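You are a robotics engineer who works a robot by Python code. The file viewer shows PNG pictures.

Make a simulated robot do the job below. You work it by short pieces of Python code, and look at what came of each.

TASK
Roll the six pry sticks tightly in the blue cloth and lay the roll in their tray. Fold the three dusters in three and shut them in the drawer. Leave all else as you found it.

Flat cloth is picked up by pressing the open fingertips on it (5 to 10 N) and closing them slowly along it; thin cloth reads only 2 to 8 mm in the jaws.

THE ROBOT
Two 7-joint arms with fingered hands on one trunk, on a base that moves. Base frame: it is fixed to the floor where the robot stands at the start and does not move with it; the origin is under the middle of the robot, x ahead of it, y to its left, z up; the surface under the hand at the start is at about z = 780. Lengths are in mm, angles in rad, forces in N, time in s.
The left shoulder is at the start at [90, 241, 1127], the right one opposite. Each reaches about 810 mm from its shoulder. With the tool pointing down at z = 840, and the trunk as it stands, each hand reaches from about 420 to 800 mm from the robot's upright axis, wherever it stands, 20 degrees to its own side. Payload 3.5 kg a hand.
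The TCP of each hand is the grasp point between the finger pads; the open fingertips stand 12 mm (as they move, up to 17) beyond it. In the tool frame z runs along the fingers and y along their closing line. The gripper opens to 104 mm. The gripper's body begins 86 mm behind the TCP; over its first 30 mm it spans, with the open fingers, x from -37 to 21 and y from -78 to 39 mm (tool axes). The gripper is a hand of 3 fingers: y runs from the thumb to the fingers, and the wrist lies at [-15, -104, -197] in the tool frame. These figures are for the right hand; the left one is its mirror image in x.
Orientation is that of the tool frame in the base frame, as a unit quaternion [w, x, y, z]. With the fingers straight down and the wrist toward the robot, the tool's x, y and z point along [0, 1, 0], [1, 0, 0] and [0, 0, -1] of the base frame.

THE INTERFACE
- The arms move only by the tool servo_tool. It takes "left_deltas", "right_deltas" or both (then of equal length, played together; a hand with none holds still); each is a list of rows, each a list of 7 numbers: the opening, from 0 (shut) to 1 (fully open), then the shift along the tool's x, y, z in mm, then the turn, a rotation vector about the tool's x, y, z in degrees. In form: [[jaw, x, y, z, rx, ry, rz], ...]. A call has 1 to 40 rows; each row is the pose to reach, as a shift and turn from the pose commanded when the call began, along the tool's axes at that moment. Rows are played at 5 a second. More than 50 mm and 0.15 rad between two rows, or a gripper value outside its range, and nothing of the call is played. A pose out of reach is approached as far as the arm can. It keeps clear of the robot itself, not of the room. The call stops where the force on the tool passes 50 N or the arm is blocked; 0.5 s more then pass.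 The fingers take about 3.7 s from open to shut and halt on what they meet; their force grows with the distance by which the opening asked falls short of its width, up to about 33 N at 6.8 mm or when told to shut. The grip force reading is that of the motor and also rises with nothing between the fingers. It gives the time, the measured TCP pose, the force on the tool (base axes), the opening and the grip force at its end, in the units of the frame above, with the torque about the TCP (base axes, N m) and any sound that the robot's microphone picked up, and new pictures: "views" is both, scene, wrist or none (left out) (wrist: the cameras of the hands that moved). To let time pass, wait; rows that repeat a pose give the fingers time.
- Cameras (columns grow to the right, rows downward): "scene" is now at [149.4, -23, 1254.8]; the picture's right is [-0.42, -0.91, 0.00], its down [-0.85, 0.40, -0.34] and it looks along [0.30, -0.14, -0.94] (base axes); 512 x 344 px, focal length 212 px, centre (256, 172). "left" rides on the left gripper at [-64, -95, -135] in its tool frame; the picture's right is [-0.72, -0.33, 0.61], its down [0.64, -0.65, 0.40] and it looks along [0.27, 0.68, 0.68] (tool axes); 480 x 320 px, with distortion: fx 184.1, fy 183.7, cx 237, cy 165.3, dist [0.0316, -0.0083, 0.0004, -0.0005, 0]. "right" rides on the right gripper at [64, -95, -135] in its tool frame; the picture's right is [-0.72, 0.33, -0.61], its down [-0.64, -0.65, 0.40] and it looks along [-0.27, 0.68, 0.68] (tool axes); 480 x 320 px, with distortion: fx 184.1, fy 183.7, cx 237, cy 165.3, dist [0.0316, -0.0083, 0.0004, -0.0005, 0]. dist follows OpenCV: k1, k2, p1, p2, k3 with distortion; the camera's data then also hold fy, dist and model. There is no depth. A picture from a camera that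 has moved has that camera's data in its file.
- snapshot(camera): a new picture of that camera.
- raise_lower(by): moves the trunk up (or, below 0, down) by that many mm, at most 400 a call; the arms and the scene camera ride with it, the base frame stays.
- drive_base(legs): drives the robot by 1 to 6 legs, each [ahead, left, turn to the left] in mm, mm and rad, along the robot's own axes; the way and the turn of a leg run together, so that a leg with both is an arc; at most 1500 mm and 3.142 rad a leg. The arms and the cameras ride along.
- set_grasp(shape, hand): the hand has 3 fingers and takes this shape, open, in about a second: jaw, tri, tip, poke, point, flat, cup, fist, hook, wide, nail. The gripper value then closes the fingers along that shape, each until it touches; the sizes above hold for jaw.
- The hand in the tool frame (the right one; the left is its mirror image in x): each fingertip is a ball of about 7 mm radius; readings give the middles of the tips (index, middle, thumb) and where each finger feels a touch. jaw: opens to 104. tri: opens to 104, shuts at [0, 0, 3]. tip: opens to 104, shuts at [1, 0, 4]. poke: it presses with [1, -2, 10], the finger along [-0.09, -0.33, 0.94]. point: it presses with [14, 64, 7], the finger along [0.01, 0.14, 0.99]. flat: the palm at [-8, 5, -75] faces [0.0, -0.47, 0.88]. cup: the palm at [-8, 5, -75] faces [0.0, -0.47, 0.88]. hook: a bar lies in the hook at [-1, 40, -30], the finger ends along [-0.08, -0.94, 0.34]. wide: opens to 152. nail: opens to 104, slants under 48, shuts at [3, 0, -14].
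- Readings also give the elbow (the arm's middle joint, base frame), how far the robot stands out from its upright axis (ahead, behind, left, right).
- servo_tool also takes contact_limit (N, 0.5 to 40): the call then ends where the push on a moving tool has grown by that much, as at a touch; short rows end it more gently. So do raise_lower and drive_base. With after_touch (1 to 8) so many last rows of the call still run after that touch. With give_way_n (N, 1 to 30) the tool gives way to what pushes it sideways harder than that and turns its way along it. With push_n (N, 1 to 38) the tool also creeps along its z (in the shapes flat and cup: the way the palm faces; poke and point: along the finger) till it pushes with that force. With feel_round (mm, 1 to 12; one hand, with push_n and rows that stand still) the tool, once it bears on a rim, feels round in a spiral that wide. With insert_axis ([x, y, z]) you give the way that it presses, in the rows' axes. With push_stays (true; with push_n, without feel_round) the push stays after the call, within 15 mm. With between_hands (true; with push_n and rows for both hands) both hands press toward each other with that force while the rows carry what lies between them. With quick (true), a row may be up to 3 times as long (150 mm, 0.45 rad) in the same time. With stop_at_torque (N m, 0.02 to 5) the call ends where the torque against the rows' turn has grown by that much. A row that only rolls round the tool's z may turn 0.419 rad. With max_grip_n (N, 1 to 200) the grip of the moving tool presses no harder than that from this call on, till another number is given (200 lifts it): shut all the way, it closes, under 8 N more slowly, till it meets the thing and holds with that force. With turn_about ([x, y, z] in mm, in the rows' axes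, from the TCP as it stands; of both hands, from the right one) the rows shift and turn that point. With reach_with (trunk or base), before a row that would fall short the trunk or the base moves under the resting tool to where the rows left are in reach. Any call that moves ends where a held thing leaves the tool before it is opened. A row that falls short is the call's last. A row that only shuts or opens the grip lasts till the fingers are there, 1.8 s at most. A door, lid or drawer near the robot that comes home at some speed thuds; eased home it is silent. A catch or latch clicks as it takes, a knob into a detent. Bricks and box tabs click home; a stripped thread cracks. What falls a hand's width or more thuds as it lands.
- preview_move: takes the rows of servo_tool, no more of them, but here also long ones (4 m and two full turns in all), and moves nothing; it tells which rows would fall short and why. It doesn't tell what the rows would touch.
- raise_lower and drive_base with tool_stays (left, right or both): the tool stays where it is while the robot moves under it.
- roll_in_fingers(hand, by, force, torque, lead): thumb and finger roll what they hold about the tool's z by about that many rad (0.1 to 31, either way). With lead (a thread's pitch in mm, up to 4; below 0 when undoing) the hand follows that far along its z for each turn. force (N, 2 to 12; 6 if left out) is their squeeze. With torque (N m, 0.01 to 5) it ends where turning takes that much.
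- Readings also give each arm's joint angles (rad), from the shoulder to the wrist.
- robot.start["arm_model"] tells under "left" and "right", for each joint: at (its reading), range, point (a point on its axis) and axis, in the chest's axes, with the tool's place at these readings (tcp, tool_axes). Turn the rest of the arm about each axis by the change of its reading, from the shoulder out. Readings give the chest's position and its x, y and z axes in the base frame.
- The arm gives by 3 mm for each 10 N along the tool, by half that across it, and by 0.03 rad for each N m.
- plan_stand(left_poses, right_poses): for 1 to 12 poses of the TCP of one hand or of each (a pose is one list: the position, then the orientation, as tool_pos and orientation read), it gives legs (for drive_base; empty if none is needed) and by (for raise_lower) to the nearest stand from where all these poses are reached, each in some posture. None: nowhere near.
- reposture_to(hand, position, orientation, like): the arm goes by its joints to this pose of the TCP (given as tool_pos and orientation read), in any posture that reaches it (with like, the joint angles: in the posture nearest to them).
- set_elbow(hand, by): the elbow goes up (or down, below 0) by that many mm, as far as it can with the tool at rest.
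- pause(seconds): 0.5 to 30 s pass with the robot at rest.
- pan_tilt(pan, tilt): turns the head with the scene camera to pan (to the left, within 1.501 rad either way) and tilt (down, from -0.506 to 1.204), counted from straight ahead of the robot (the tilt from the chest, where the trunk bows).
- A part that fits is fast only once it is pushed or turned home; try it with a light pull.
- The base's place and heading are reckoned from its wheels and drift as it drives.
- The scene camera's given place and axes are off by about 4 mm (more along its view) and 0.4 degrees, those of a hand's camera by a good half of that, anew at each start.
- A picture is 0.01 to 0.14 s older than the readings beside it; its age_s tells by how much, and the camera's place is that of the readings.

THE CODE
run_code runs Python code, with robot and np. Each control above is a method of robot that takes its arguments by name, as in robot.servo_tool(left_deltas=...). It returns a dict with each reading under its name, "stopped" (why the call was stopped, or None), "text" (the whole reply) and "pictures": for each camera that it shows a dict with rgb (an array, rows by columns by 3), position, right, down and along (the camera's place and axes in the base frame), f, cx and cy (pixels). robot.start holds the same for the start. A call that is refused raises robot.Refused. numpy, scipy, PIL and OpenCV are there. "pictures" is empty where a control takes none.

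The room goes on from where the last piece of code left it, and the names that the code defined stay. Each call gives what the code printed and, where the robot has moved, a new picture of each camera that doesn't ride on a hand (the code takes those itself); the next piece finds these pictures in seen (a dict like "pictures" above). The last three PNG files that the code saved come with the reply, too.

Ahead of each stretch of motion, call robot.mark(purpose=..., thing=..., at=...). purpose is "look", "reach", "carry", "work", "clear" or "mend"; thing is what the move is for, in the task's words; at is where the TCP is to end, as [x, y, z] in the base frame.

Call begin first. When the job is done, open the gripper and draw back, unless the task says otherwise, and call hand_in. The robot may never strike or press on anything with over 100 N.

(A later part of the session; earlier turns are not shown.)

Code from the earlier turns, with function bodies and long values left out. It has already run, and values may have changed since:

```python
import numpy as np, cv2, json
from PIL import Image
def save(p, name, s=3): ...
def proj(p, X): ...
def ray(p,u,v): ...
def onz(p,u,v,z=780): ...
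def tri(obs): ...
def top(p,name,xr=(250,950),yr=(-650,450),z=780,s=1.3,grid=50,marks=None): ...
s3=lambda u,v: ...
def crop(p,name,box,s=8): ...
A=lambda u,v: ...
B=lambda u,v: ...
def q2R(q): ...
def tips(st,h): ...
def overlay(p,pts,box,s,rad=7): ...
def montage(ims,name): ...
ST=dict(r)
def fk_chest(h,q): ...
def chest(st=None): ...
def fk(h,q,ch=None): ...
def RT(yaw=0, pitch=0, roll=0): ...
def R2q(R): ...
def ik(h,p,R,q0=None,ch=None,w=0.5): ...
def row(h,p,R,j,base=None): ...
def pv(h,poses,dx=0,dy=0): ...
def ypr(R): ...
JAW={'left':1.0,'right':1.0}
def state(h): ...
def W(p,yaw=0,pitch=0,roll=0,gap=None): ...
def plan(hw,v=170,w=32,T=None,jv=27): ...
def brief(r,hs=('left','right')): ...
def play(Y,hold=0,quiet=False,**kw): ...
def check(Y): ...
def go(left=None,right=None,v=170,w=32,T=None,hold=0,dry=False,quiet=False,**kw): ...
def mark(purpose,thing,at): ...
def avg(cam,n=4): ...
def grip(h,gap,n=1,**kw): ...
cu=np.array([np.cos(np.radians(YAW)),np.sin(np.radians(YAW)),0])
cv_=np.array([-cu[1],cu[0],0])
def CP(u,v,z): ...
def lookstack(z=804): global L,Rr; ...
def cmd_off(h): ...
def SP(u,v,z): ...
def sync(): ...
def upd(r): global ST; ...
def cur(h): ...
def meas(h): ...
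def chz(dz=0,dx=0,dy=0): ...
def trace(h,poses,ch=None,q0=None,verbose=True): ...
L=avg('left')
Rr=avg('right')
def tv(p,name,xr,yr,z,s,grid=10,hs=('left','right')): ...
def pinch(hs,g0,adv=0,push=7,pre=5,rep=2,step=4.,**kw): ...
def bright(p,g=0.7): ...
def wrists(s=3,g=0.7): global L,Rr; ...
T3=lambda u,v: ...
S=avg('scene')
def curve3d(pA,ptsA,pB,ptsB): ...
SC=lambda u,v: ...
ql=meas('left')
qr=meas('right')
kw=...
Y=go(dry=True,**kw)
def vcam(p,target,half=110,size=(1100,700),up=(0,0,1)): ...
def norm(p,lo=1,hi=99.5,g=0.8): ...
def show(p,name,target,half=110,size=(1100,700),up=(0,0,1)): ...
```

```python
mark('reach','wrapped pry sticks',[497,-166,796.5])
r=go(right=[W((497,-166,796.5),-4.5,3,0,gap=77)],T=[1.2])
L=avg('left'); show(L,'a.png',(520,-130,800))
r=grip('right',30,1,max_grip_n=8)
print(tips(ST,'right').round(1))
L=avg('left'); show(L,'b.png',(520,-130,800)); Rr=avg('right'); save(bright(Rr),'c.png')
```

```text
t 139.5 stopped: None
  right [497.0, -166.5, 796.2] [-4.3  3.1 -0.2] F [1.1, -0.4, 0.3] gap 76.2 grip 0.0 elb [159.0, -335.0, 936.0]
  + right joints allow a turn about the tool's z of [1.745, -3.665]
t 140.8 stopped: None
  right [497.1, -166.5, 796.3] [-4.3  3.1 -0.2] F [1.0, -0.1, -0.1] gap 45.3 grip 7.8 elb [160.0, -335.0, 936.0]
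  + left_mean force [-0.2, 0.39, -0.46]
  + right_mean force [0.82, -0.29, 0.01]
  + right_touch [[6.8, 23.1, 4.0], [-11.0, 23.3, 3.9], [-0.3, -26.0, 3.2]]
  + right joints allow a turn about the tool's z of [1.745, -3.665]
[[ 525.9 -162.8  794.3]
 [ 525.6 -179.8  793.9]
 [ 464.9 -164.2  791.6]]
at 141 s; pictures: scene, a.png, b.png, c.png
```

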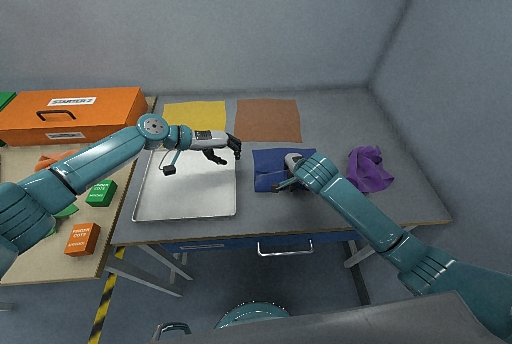

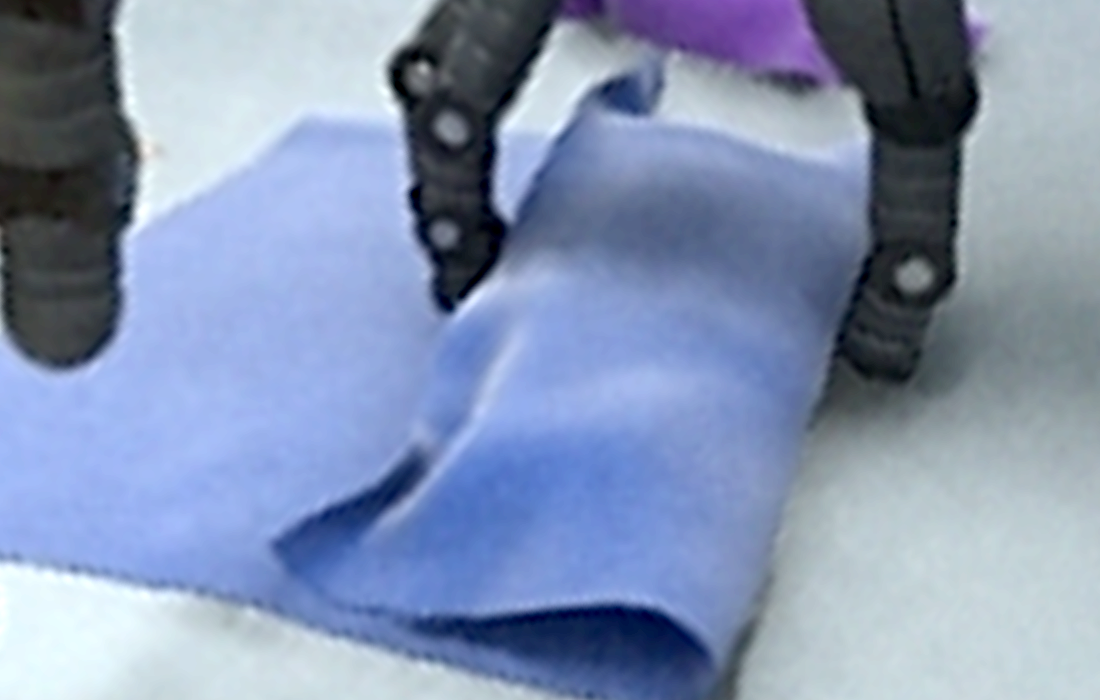

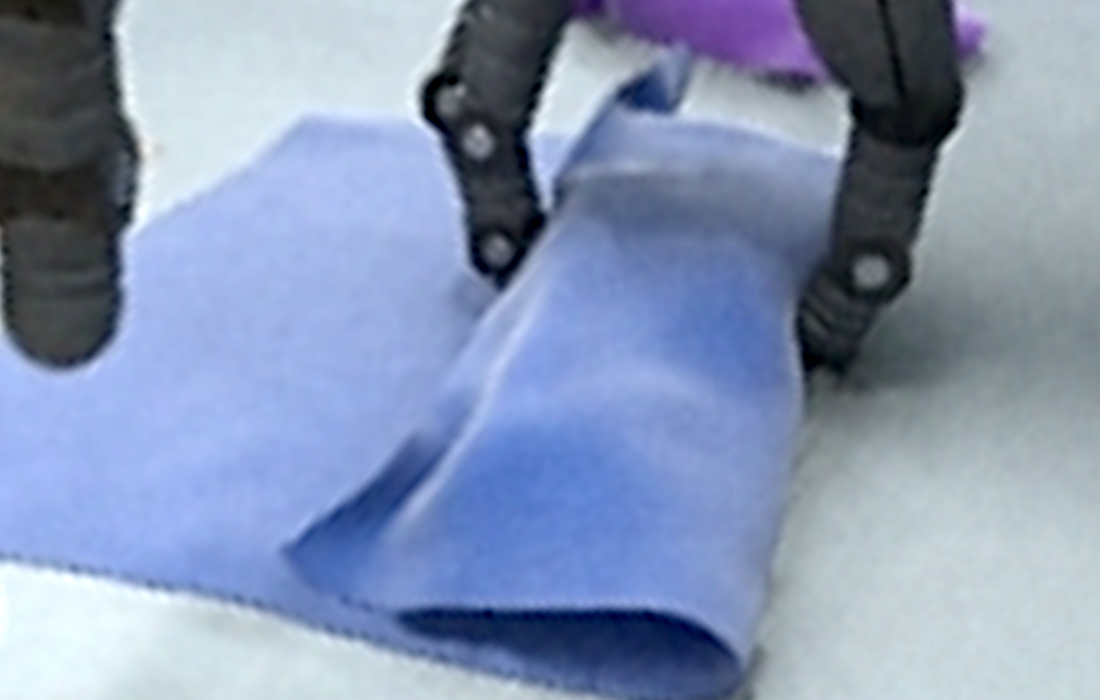

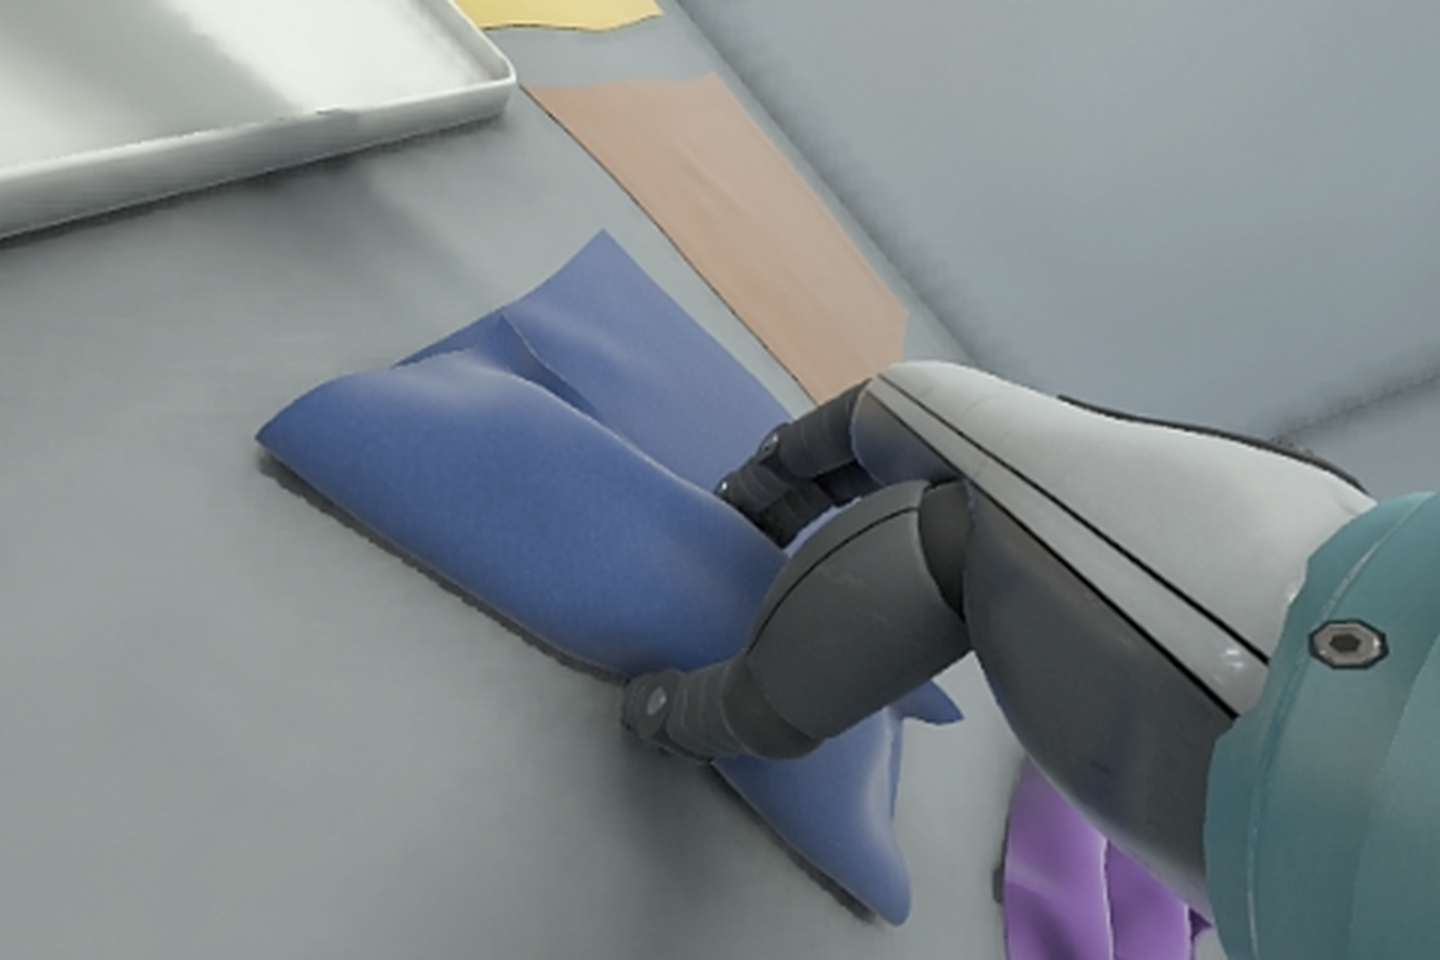

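```python
for dx in [0,-30,-50]:
    print('shift',dx)
    trace('left',[W((600+dx,-60,850),-30),W((627+dx,-100,793),-17),W((570+dx,-97,870),-17,20),W((500+dx,-90,840),-17,38),W((462+dx,-87,805),-17,45)])
    trace('right',[W((560+dx,-220,850),0),W((607+dx,-255,793),7),W((555+dx,-253,870),7,20),W((485+dx,-247,840),7,38),W((448+dx,-243,805),7,45)])
S=avg('scene'); save(bright(S),'a.png')
```

```text
shift 0
   l [600 -60 850 -30   0   0] err 0.0 margin 0.42 j2 elb [ 336.  217. 1076.] q4 1.01 q6 -0.94
   l [ 627 -100  793  -17    0    0] err 10.5 margin 0.01 j2 elb [ 307.   99. 1094.] q4 0.26 q6 -0.65
   l [570 -97 870 -17  20   0] err 0.0 margin 0.45 j2 elb [ 322.  228. 1049.] q4 1.38 q6 -1.08
   l [500 -90 840 -17  38   0] err 0.0 margin 0.54 j2 elb [279. 255. 994.] q4 1.58 q6 -1.21
   l [462 -87 805 -17  45   0] err 0.0 margin 0.53 j2 elb [252. 251. 970.] q4 1.50 q6 -1.27
   r [ 560 -220  850    0    0    0] err 0.0 margin 0.65 j6 elb [ 215. -358.  973.] q4 1.72 q6 -1.36
   r [ 607 -255  793    7    0    0] err 0.0 margin 0.83 j2 elb [ 235. -355.  985.] q4 1.32 q6 -1.04
   r [ 555 -253  870    7   20    0] err 0.0 margin 0.60 j4 elb [ 139. -388.  954.] q4 1.91 q6 -0.95
   r [ 485 -247  840    7   38    0] err 0.0 margin 0.49 j4 elb [  11. -344.  928.] q4 2.02 q6 -0.39
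   r [ 448 -243  805    7   45    0] err 0.0 margin 0.60 j4 elb [ -34. -313.  931.] q4 1.91 q6 -0.02
shift -30
   l [570 -60 850 -30   0   0] err 0.0 margin 0.46 j2 elb [ 323.  232. 1051.] q4 1.21 q6 -1.06
   l [ 597 -100  793  -17    0    0] err 0.0 margin 0.13 j2 elb [ 308.  134. 1063.] q4 0.60 q6 -0.85
   l [540 -97 870 -17  20   0] err 0.0 margin 0.45 j2 elb [ 286.  226. 1002.] q4 1.50 q6 -1.17
   l [470 -90 840 -17  38   0] err 0.0 margin 0.56 j2 elb [231. 258. 955.] q4 1.66 q6 -1.17
   l [432 -87 805 -17  45   0] err 0.0 margin 0.56 j2 elb [204. 259. 940.] q4 1.56 q6 -1.20
   r [ 530 -220  850    0    0    0] err 0.0 margin 0.61 j6 elb [ 194. -370.  966.] q4 1.85 q6 -1.40
   r [ 577 -255  793    7    0    0] err 0.0 margin 0.89 j2 elb [ 210. -370.  976.] q4 1.48 q6 -1.08
   r [ 525 -253  870    7   20    0] err 0.0 margin 0.49 j4 elb [ 114. -399.  955.] q4 2.03 q6 -0.96
   r [ 455 -247  840    7   38    0] err 0.0 margin 0.41 j4 elb [ -19. -345.  936.] q4 2.10 q6 -0.36
   r [ 418 -243  805    7   45    0] err 0.0 margin 0.54 j4 elb [ -61. -310.  941.] q4 1.97 q6 0.02
shift -50
   l [550 -60 850 -30   0   0] err 0.0 margin 0.48 j2 elb [ 314.  239. 1036.] q4 1.32 q6 -1.13
   l [ 577 -100  793  -17    0    0] err 0.0 margin 0.20 j2 elb [ 303.  154. 1043.] q4 0.81 q6 -0.96
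   l [520 -97 870 -17  20   0] err 0.0 margin 0.45 j2 elb [275. 229. 990.] q4 1.58 q6 -1.22
   l [450 -90 840 -17  38   0] err 0.0 margin 0.56 j2 elb [219. 260. 948.] q4 1.71 q6 -1.20
   l [412 -87 805 -17  45   0] err 0.0 margin 0.57 j2 elb [193. 262. 934.] q4 1.60 q6 -1.23
   r [ 510 -220  850    0    0    0] err 0.0 margin 0.58 j4 elb [ 179. -377.  963.] q4 1.93 q6 -1.42
   r [ 557 -255  793    7    0    0] err 0.0 margin 0.91 j6 elb [ 193. -380.  972.] q4 1.58 q6 -1.10
   r [ 505 -253  870    7   20    0] err 0.0 margin 0.41 j4 elb [  97. -406.  956.] q4 2.10 q6 -0.96
   r [ 435 -247  840    7   38    0] err 0.0 margin 0.37 j4 elb [ -39. -345.  943.] q4 2.14 q6 -0.34
   r [ 398 -243  805    7   45    0] err 0.0 margin 0.51 j4 elb [ -79. -308.  950.] q4 2.00 q6 0.05
at 141 s; pictures: a.png
```

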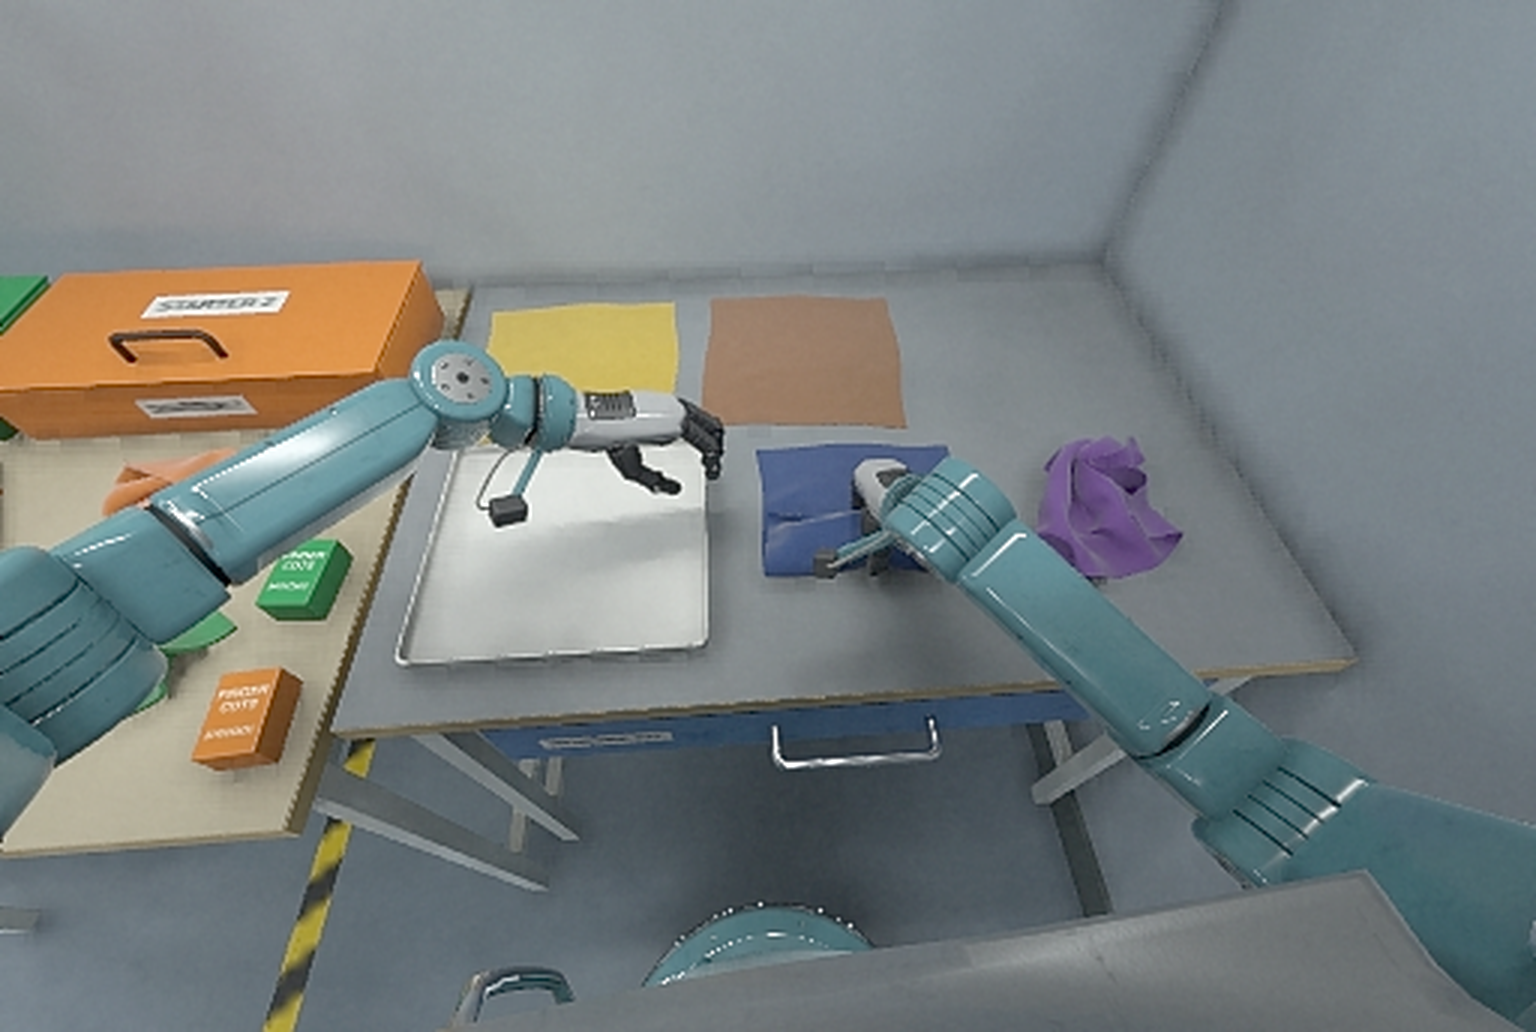

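```python
p=cur('right')[0]
mark('work','blue cloth with pry sticks',p-cu*45)
r=go(right=[W(p-cu*12+[0,0,1.5],-4.5,3,0),W(p-cu*45+[0,0,0.5],-5,3,0)],T=[0.5,0.8])
mark('clear','wrapped pry sticks',p-cu*45+[0,0,45])
r=grip('right',60,max_grip_n=200)
p=cur('right')[0]
mark('reach','far edge of the blue cloth',[565,-250,812])
r=go(right=[W(p+[3,0,32],-4,2,0,gap=60),W((530,-222,845),3,0,0,gap=38),W((561,-250,815),7,0,0,gap=26)],
     left=[W((556,0,862),-72,18,0),W((575,-60,850),-35,4,0),W((582,-97,815),-17,0,0,gap=26)],T=[0.8,1.3,1.0],hold=1)
L=avg('left'); Rr=avg('right')
tv(bright(L),'a.png',(400,640),(-310,-20),783,4); tv(bright(Rr),'b.png',(400,640),(-310,-20),783,4)
S=avg('scene'); crop(bright(S),'c.png',(240,140,345,210),12)
```

```text
t 142.8 stopped: None
  right [452.2, -161.8, 796.7] [-5.3  3.3 -0.2] F [0.5, 0.3, -0.4] gap 44.7 grip 7.9 elb [128.0, -344.0, 930.0]
  + right_touch [[5.7, 22.9, 4.2], [-12.0, 23.3, 4.2], [-0.3, -25.5, 3.4]]
  + right joints allow a turn about the tool's z of [1.222, -4.189]
t 143.8 stopped: None
  right [452.3, -161.6, 797.2] [-5.3  3.3 -0.2] F [0.5, 0.4, -0.5] gap 61.5 grip 0.1 elb [129.0, -344.0, 930.0]
  + left_mean force [-0.25, 0.39, -0.44]
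  + right_mean force [0.51, 0.35, -0.95]
  + right joints allow a turn about the tool's z of [1.222, -4.189]
t 147.5 stopped: None
  left [581.5, -96.3, 815.2] [-17.1   0.1  -0.1] F [-0.2, 0.2, 0.2] gap 25.5 grip 0.0 elb [335.0, 171.0, 1091.0]
  right [561.6, -249.5, 815.0] [ 7.2 -0.2  0.1] F [0.3, -0.2, 0.1] gap 26.4 grip 0.1 elb [202.0, -377.9, 976.0]
  + left joints allow a turn about the tool's z of [0.524, -0.524]
  + right joints allow a turn about the tool's z of [2.269, -1.571]
at 148 s; pictures: scene, a.png, b.png, c.png
```

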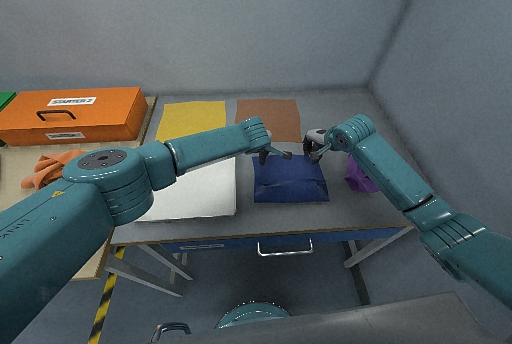

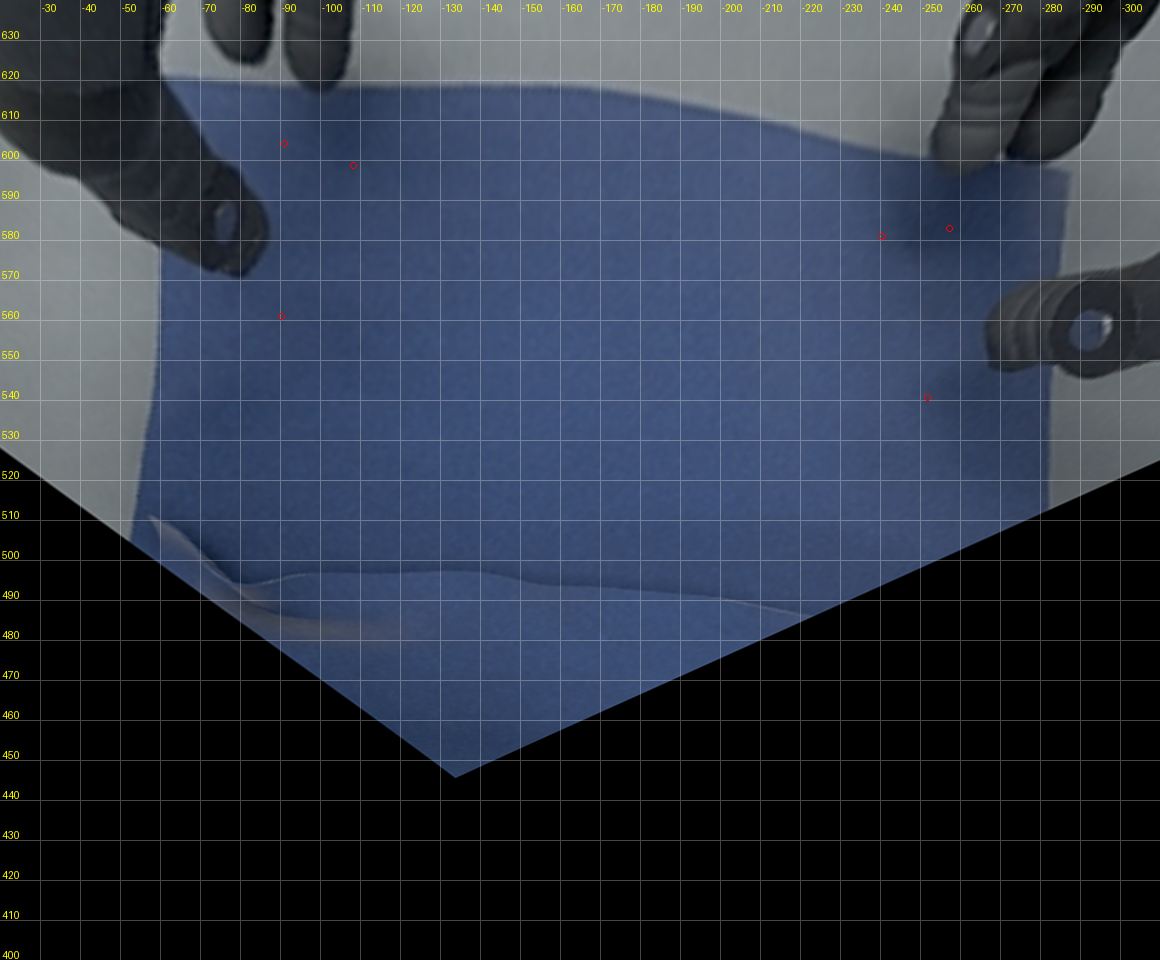

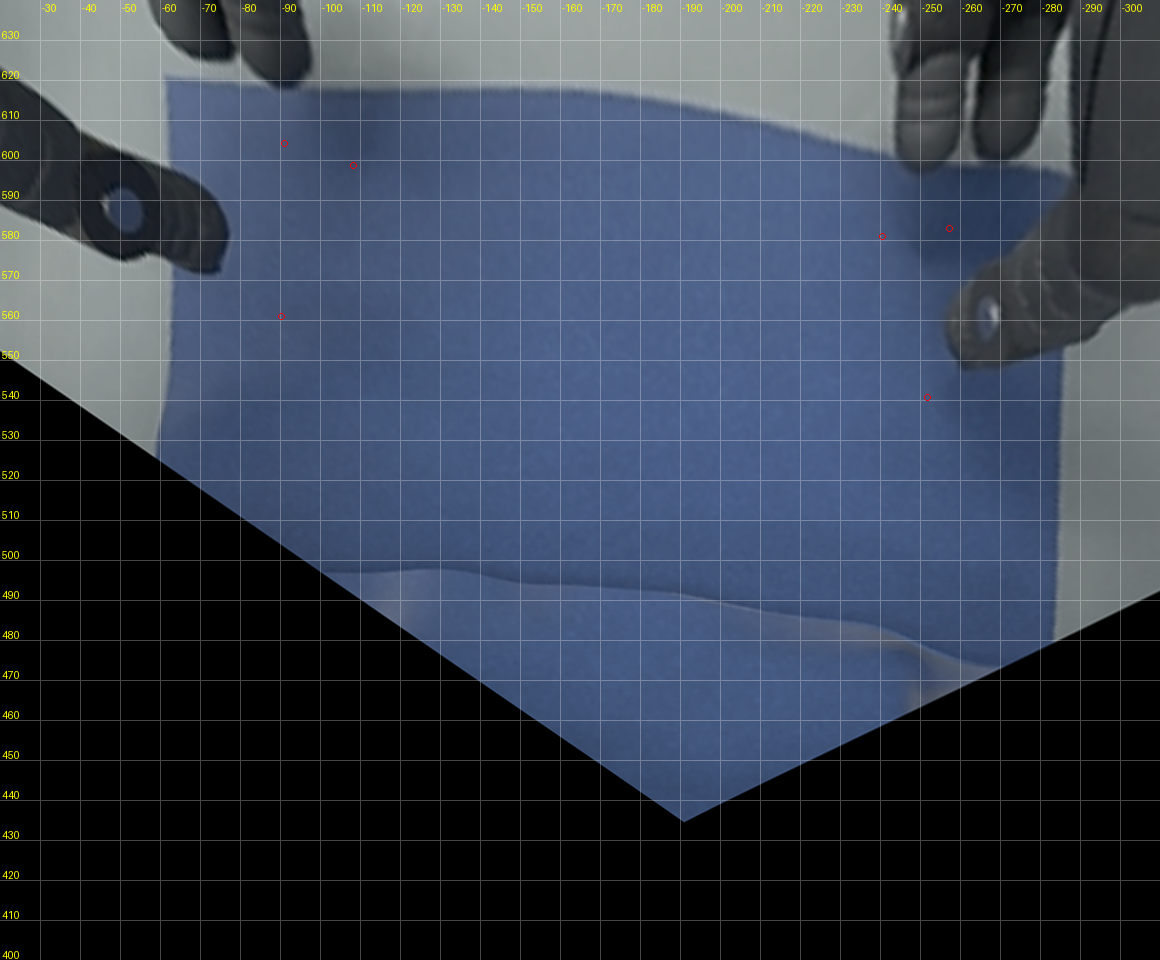

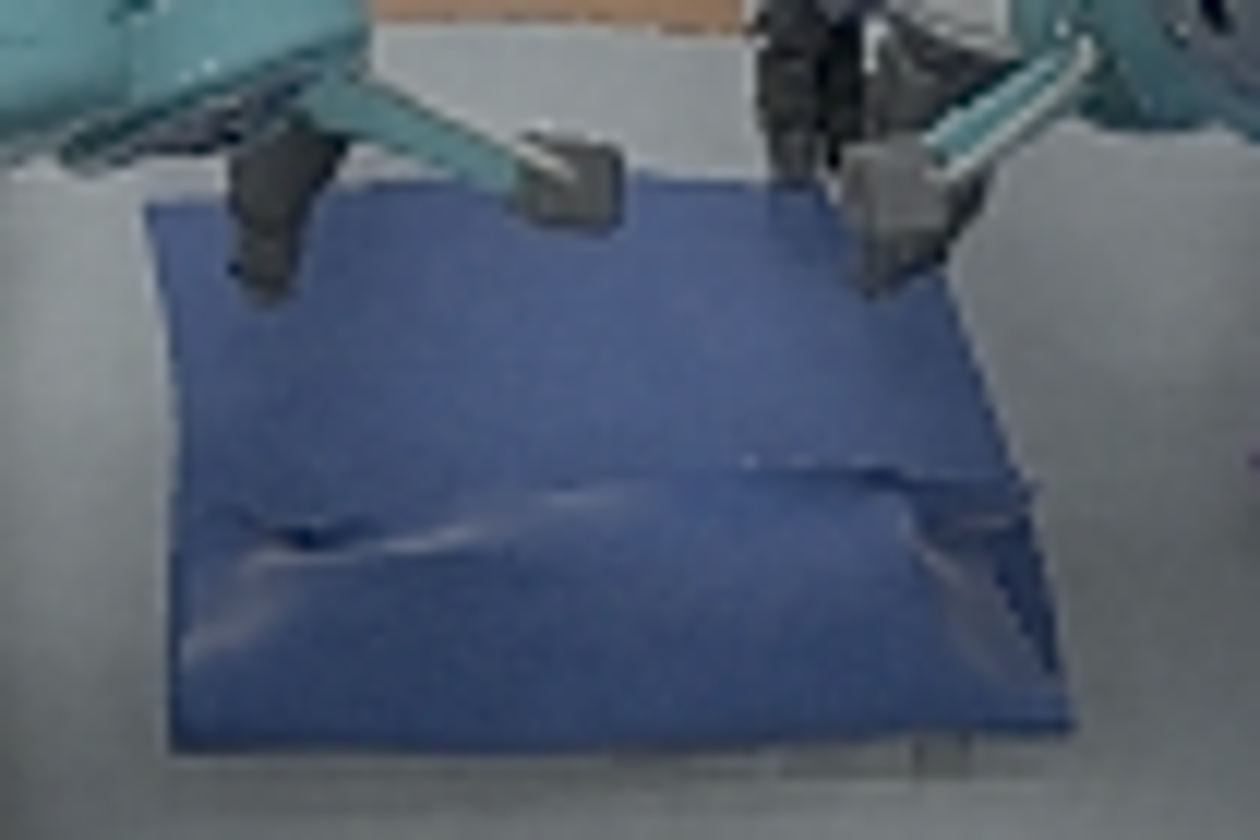

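```python
mark('reach','far edge of the blue cloth',[581,-250,792])
r=go(left=[W((597,-97,804),-17),W((599.5,-97,795),-17)],right=[W((578,-250,804),7),W((581,-250,795),7)],T=[0.6,0.5])
r=pinch(['left','right'],26,adv=-6,pre=4)
pl=meas('left'); pr=meas('right')
mark('work','blue cloth',pr-cu*35+[0,0,30])
r=go(left=[W(pl-cu*4+[0,0,12],-17,2),W(pl-cu*35+cv_*2+[0,0,30],-17,14)],right=[W(pr-cu*4+[0,0,12],7,2),W(pr-cu*35-cv_*2+[0,0,30],7,14)],T=[0.5,0.8])
wrists()
```

```text
t 149.3 stopped: None
  left [598.8, -97.6, 794.8] [-17.2   0.1  -0.1] F [-0.1, -0.5, 0.5] gap 25.5 grip 0.1 elb [322.0, 140.0, 1085.0]
  right [581.2, -250.0, 795.1] [ 7.2  0.2 -0.1] F [-0.5, 0.7, -0.1] gap 26.4 grip 0.0 elb [213.0, -366.0, 976.0]
  + left joints allow a turn about the tool's z of [0.349, -0.175]
  + right joints allow a turn about the tool's z of [1.92, -1.396]
t 155.6 stopped: stopped in row 11 (left hand): the held thing left the tool; the commanded pose is now the measured one
  left [596.0, -97.6, 792.2] [-17.1  -0.5   0.2] F [-1.0, -1.0, 2.3] gap 15.3 grip 0.0 elb [321.0, 138.0, 1084.0]
  right [578.8, -249.9, 792.1] [7.2 0.7 0. ] F [0.2, -0.1, 2.4] gap 7.8 grip 0.3 elb [210.0, -366.0, 974.0]
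  + right_touch [None, [-7.0, 8.7, 12.1], None]
  + left joints allow a turn about the tool's z of [0.349, -0.175]
  + right joints allow a turn about the tool's z of [1.92, -1.396]
  + stopped in row 11 (left hand) the held thing left the tool; the commanded pose is now the measured one
t 157.6 stopped: None
  left [561.3, -91.7, 822.7] [-17.1  14.2  -0.2] F [-0.1, -0.2, 0.0] gap 0.0 grip 2.5 elb [328.0, 220.0, 1060.0]
  right [543.9, -248.9, 822.5] [ 7.  13.9 -0.1] F [1.2, 0.6, 0.7] gap 2.4 grip 32.8 elb [143.0, -392.0, 958.0]
  + left joints allow a turn about the tool's z of [0.873, -1.047]
  + right joints allow a turn about the tool's z of [3.491, -3.491]
at 158 s; pictures: scene, a.png, b.png
```

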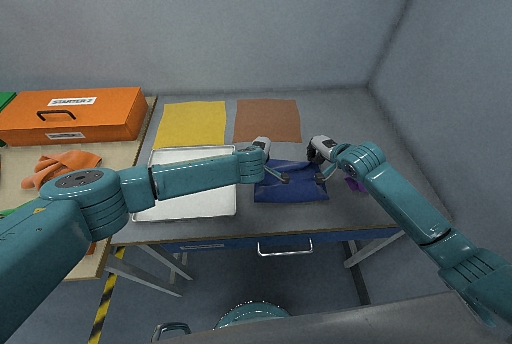

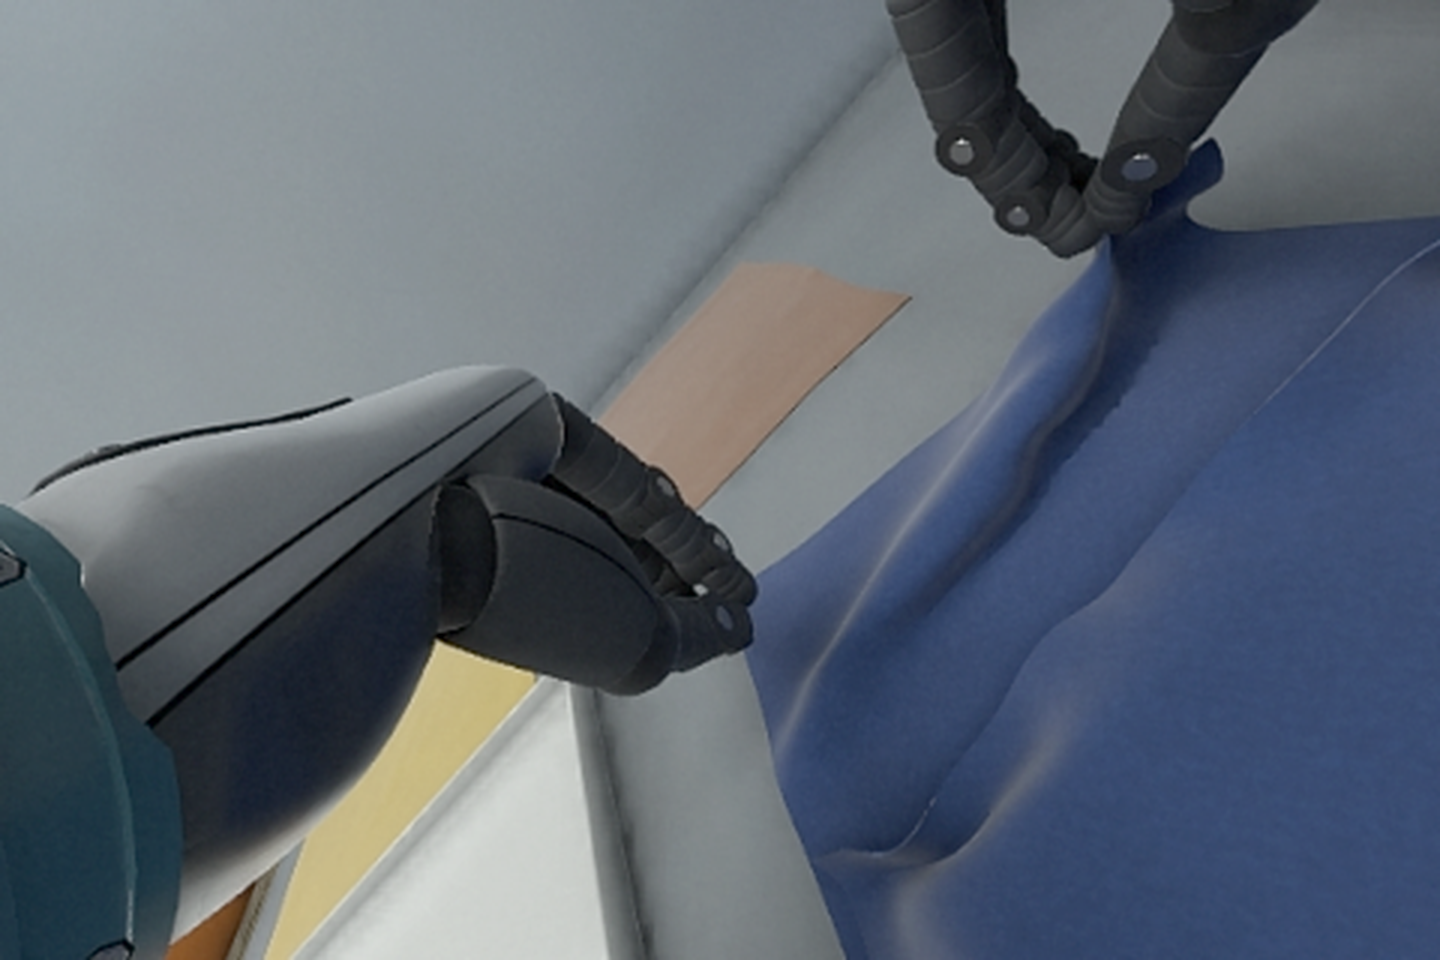

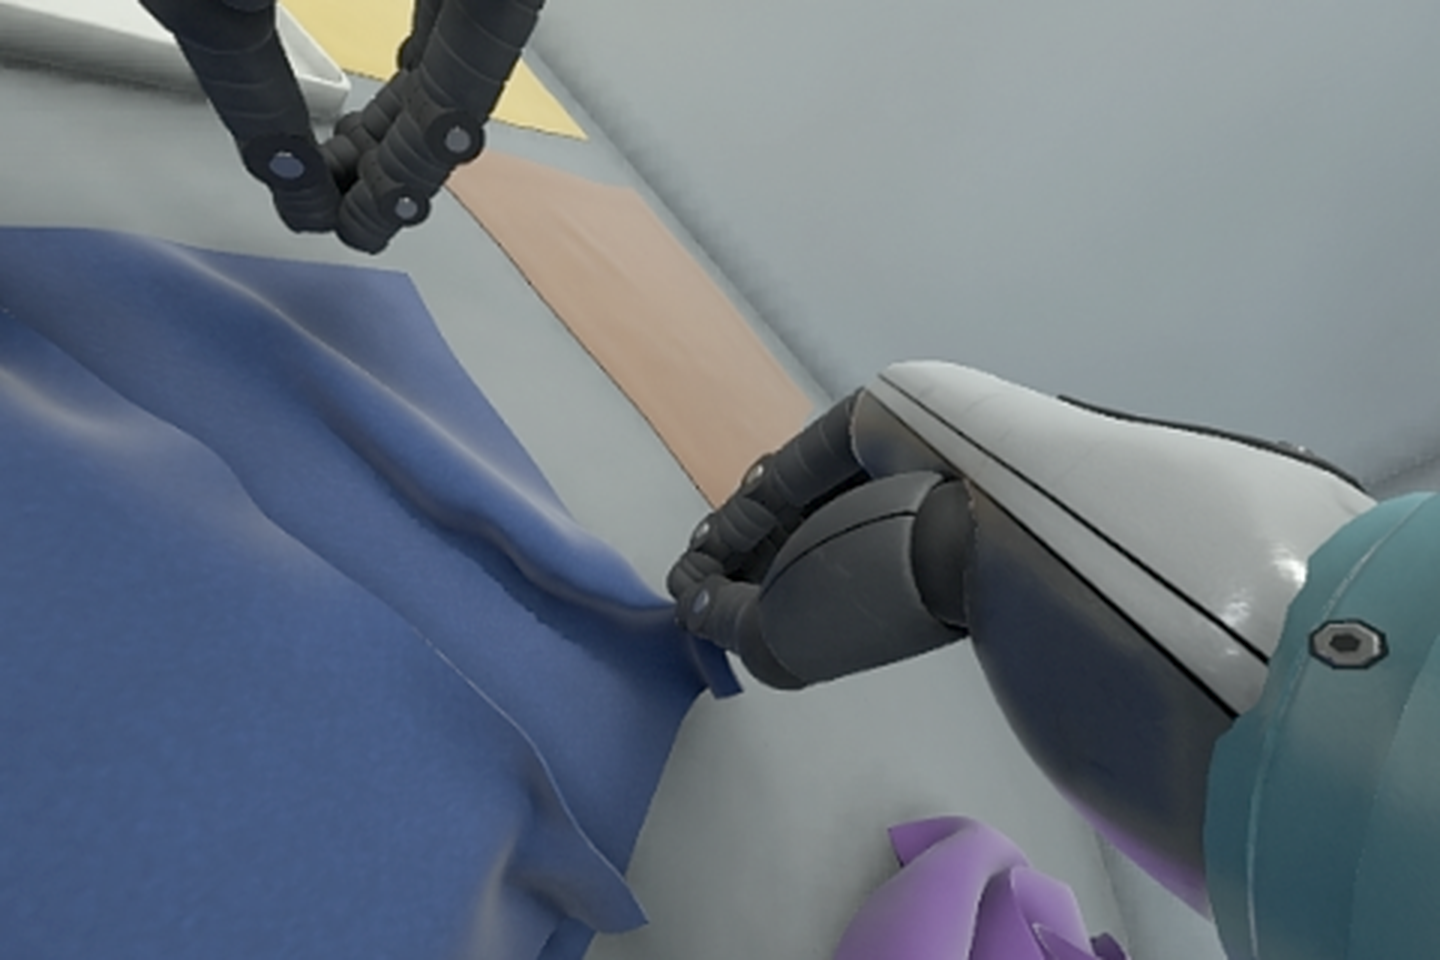

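```python
mark('mend','far edge of the blue cloth',[597,-97,808])
r=go(left=[W((580,-94,820),-17,7,gap=15),W((596,-97,808),-17,0,gap=28)],right=[W((562,-249,814),7,7),W((578,-250,797),7,0)],T=[0.6,0.7],hold=1)
L=avg('left'); Rr=avg('right')
tv(bright(L),'a.png',(460,640),(-310,-20),783,4); tv(bright(Rr),'b.png',(460,640),(-310,-20),783,4)
```

```text
t 159.5 stopped: None
  left [595.9, -97.0, 808.1] [-16.8   0.2   0.1] F [-0.2, -0.1, 0.2] gap 26.4 grip 0.0 elb [326.0, 152.0, 1084.0]
  right [577.5, -250.0, 796.6] [ 7.1  0.2 -0. ] F [-0.4, -0.4, 0.5] gap 1.5 grip 32.8 elb [211.0, -368.0, 976.0]
  + left joints allow a turn about the tool's z of [0.524, -0.349]
  + right joints allow a turn about the tool's z of [1.396, -1.396]
at 159 s; pictures: scene, a.png, b.png
```

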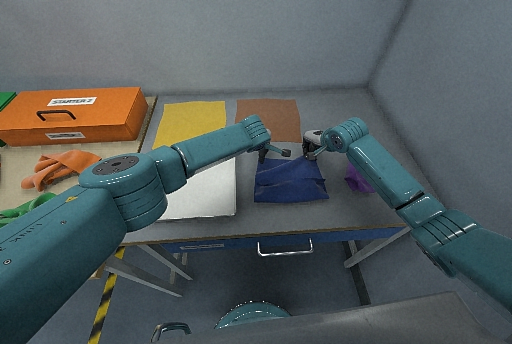

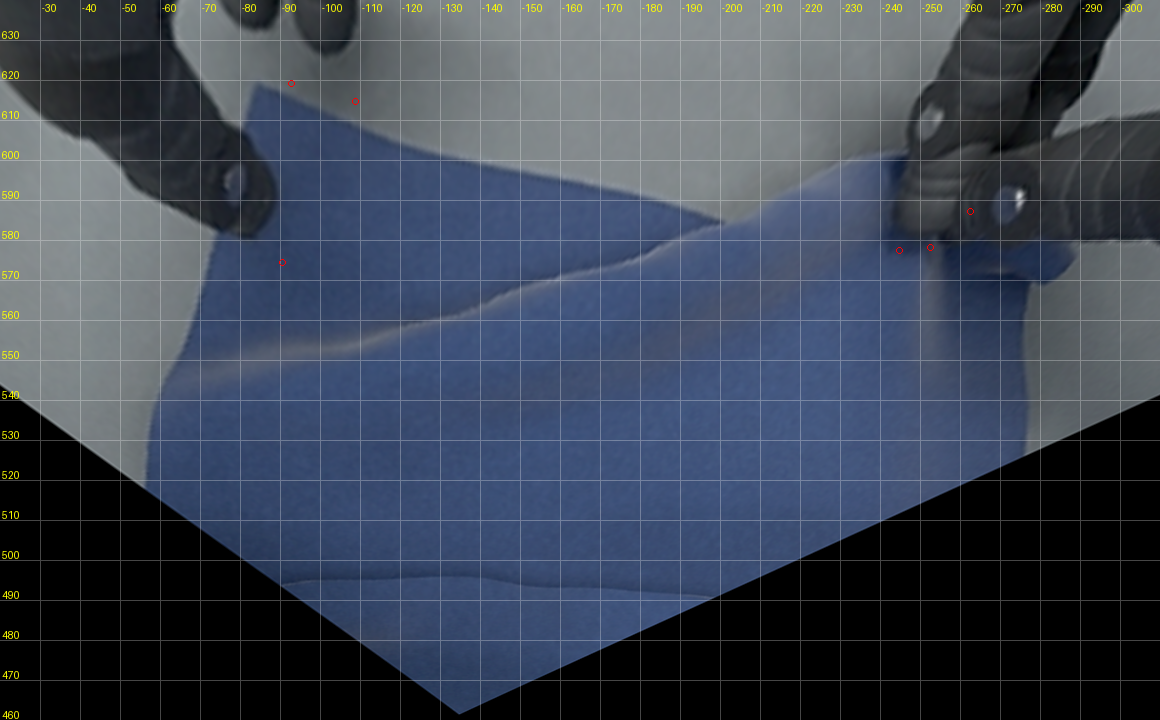

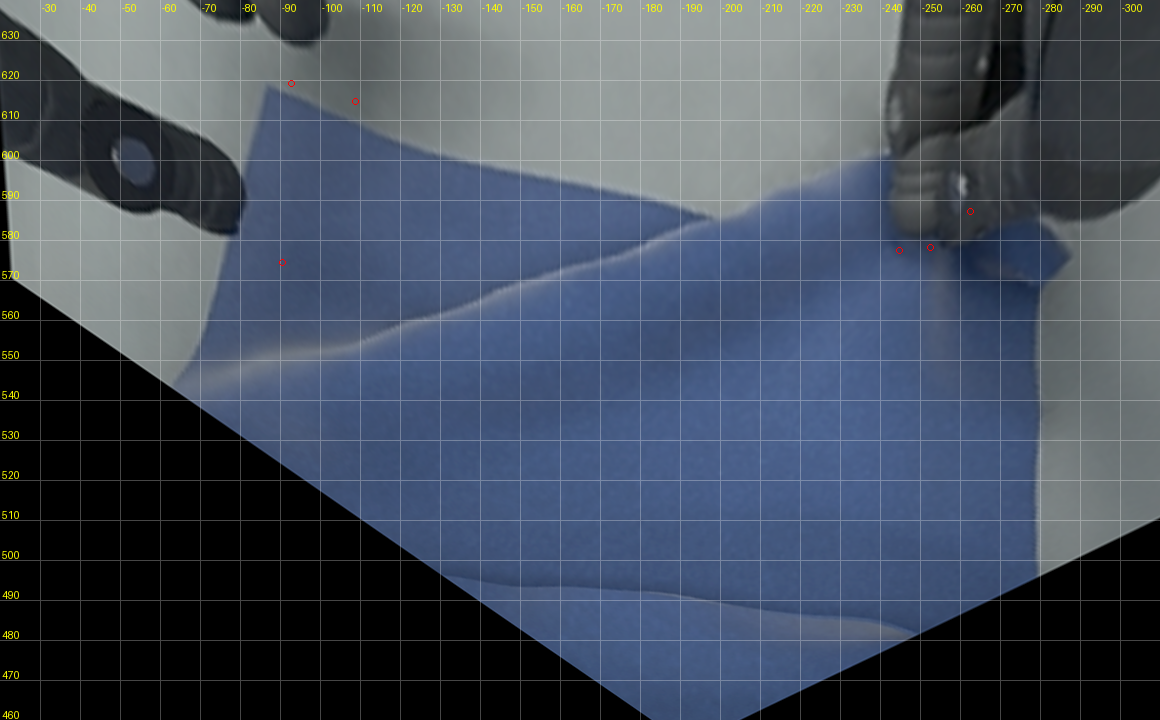

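```python
def pinch(hs,g0,adv=0,push=7,pre=4,rep=2,step=4.,**kw):
    gs=list(np.arange(g0-step,step-0.5,-step))+[0.]
    for attempt in range(3):
        args={}
        for h in hs:
            a=adv[h] if isinstance(adv,dict) else adv
            rows=[[JAW[h],0,0,0,0,0,0]]*pre
            n=len(gs)*rep
            for i in range(n): rows.append([gs[i//rep]/104.,0,(a if attempt==0 else 0)*(i+1)/n,0,0,0,0])
            rows+=[rows[-1]]*2
            args[h+'_deltas']=rows
        r=upd(robot.servo_tool(**args,push_n=push,**kw)); brief(r,hs)
        if not r['stopped']: break
        k=int(r['stopped'].split('row ')[1].split()[0].strip(':'))
        i=max(0,min(len(gs)-1,(k-1-pre)//rep))
        for h in hs: JAW[h]=gs[i]/104.
        gs=gs[i+1:] or [0.]; pre=1
        if 'left the tool' not in r['stopped']: break
    for h in hs: JAW[h]=0.
    return r
mark('mend','far edge of the blue cloth',[584,-98,792])
r=go(left=[W((584.5,-98,795),-25,0,gap=28)],T=[0.9])
print(tips(ST,'left').round())
r=pinch(['left'],28,adv=-3)
L=avg('left'); Rr=avg('right')
tv(bright(L),'a.png',(460,640),(-310,-20),783,4); save(bright(Rr),'b.png')
```

```text
t 160.7 stopped: None
  left [584.5, -97.2, 795.6] [-25.2  -0.1   0.2] F [0.3, -0.5, 0.0] gap 26.4 grip 0.1 elb [327.0, 166.0, 1076.0]
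  + left joints allow a turn about the tool's z of [0.349, -0.524]
[[ 601. -112.  791.]
 [ 608.  -96.  792.]
 [ 564.  -88.  793.]]
t 162.6 stopped: stopped in row 6 (left hand): the held thing left the tool; the commanded pose is now the measured one
  left [583.7, -99.2, 792.1] [-25.2  -0.2  -0.1] F [-1.3, 0.7, 4.6] gap 22.5 grip 0.0 elb [325.0, 162.0, 1075.0]
  + left joints allow a turn about the tool's z of [0.349, -0.524]
  + stopped in row 6 (left hand) the held thing left the tool; the commanded pose is now the measured one
t 165.4 stopped: stopped in row 8 (left hand): the held thing left the tool; the commanded pose is now the measured one
  left [584.9, -99.8, 790.6] [-25.2  -0.   -0.3] F [0.5, -0.6, 2.2] gap 7.2 grip 19.3 elb [324.0, 161.0, 1074.0]
  + left_mean force [0.37, -0.22, 5.86]
  + right_mean force [-0.53, 0.16, -0.2]
  + left joints allow a turn about the tool's z of [0.349, -0.524]
  + stopped in row 8 (left hand) the held thing left the tool; the commanded pose is now the measured one
t 167.8 stopped: None
  left [585.7, -101.0, 791.3] [-25.4   0.1  -0.1] F [-0.6, -1.2, 7.8] gap 0.0 grip 33.1 elb [323.0, 159.0, 1074.0]
  + left_mean force [-0.25, -0.36, 6.75]
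  + right_mean force [-0.41, 0.43, -0.04]
  + left joints allow a turn about the tool's z of [0.349, -0.524]
at 168 s; pictures: scene, a.png, b.png
```

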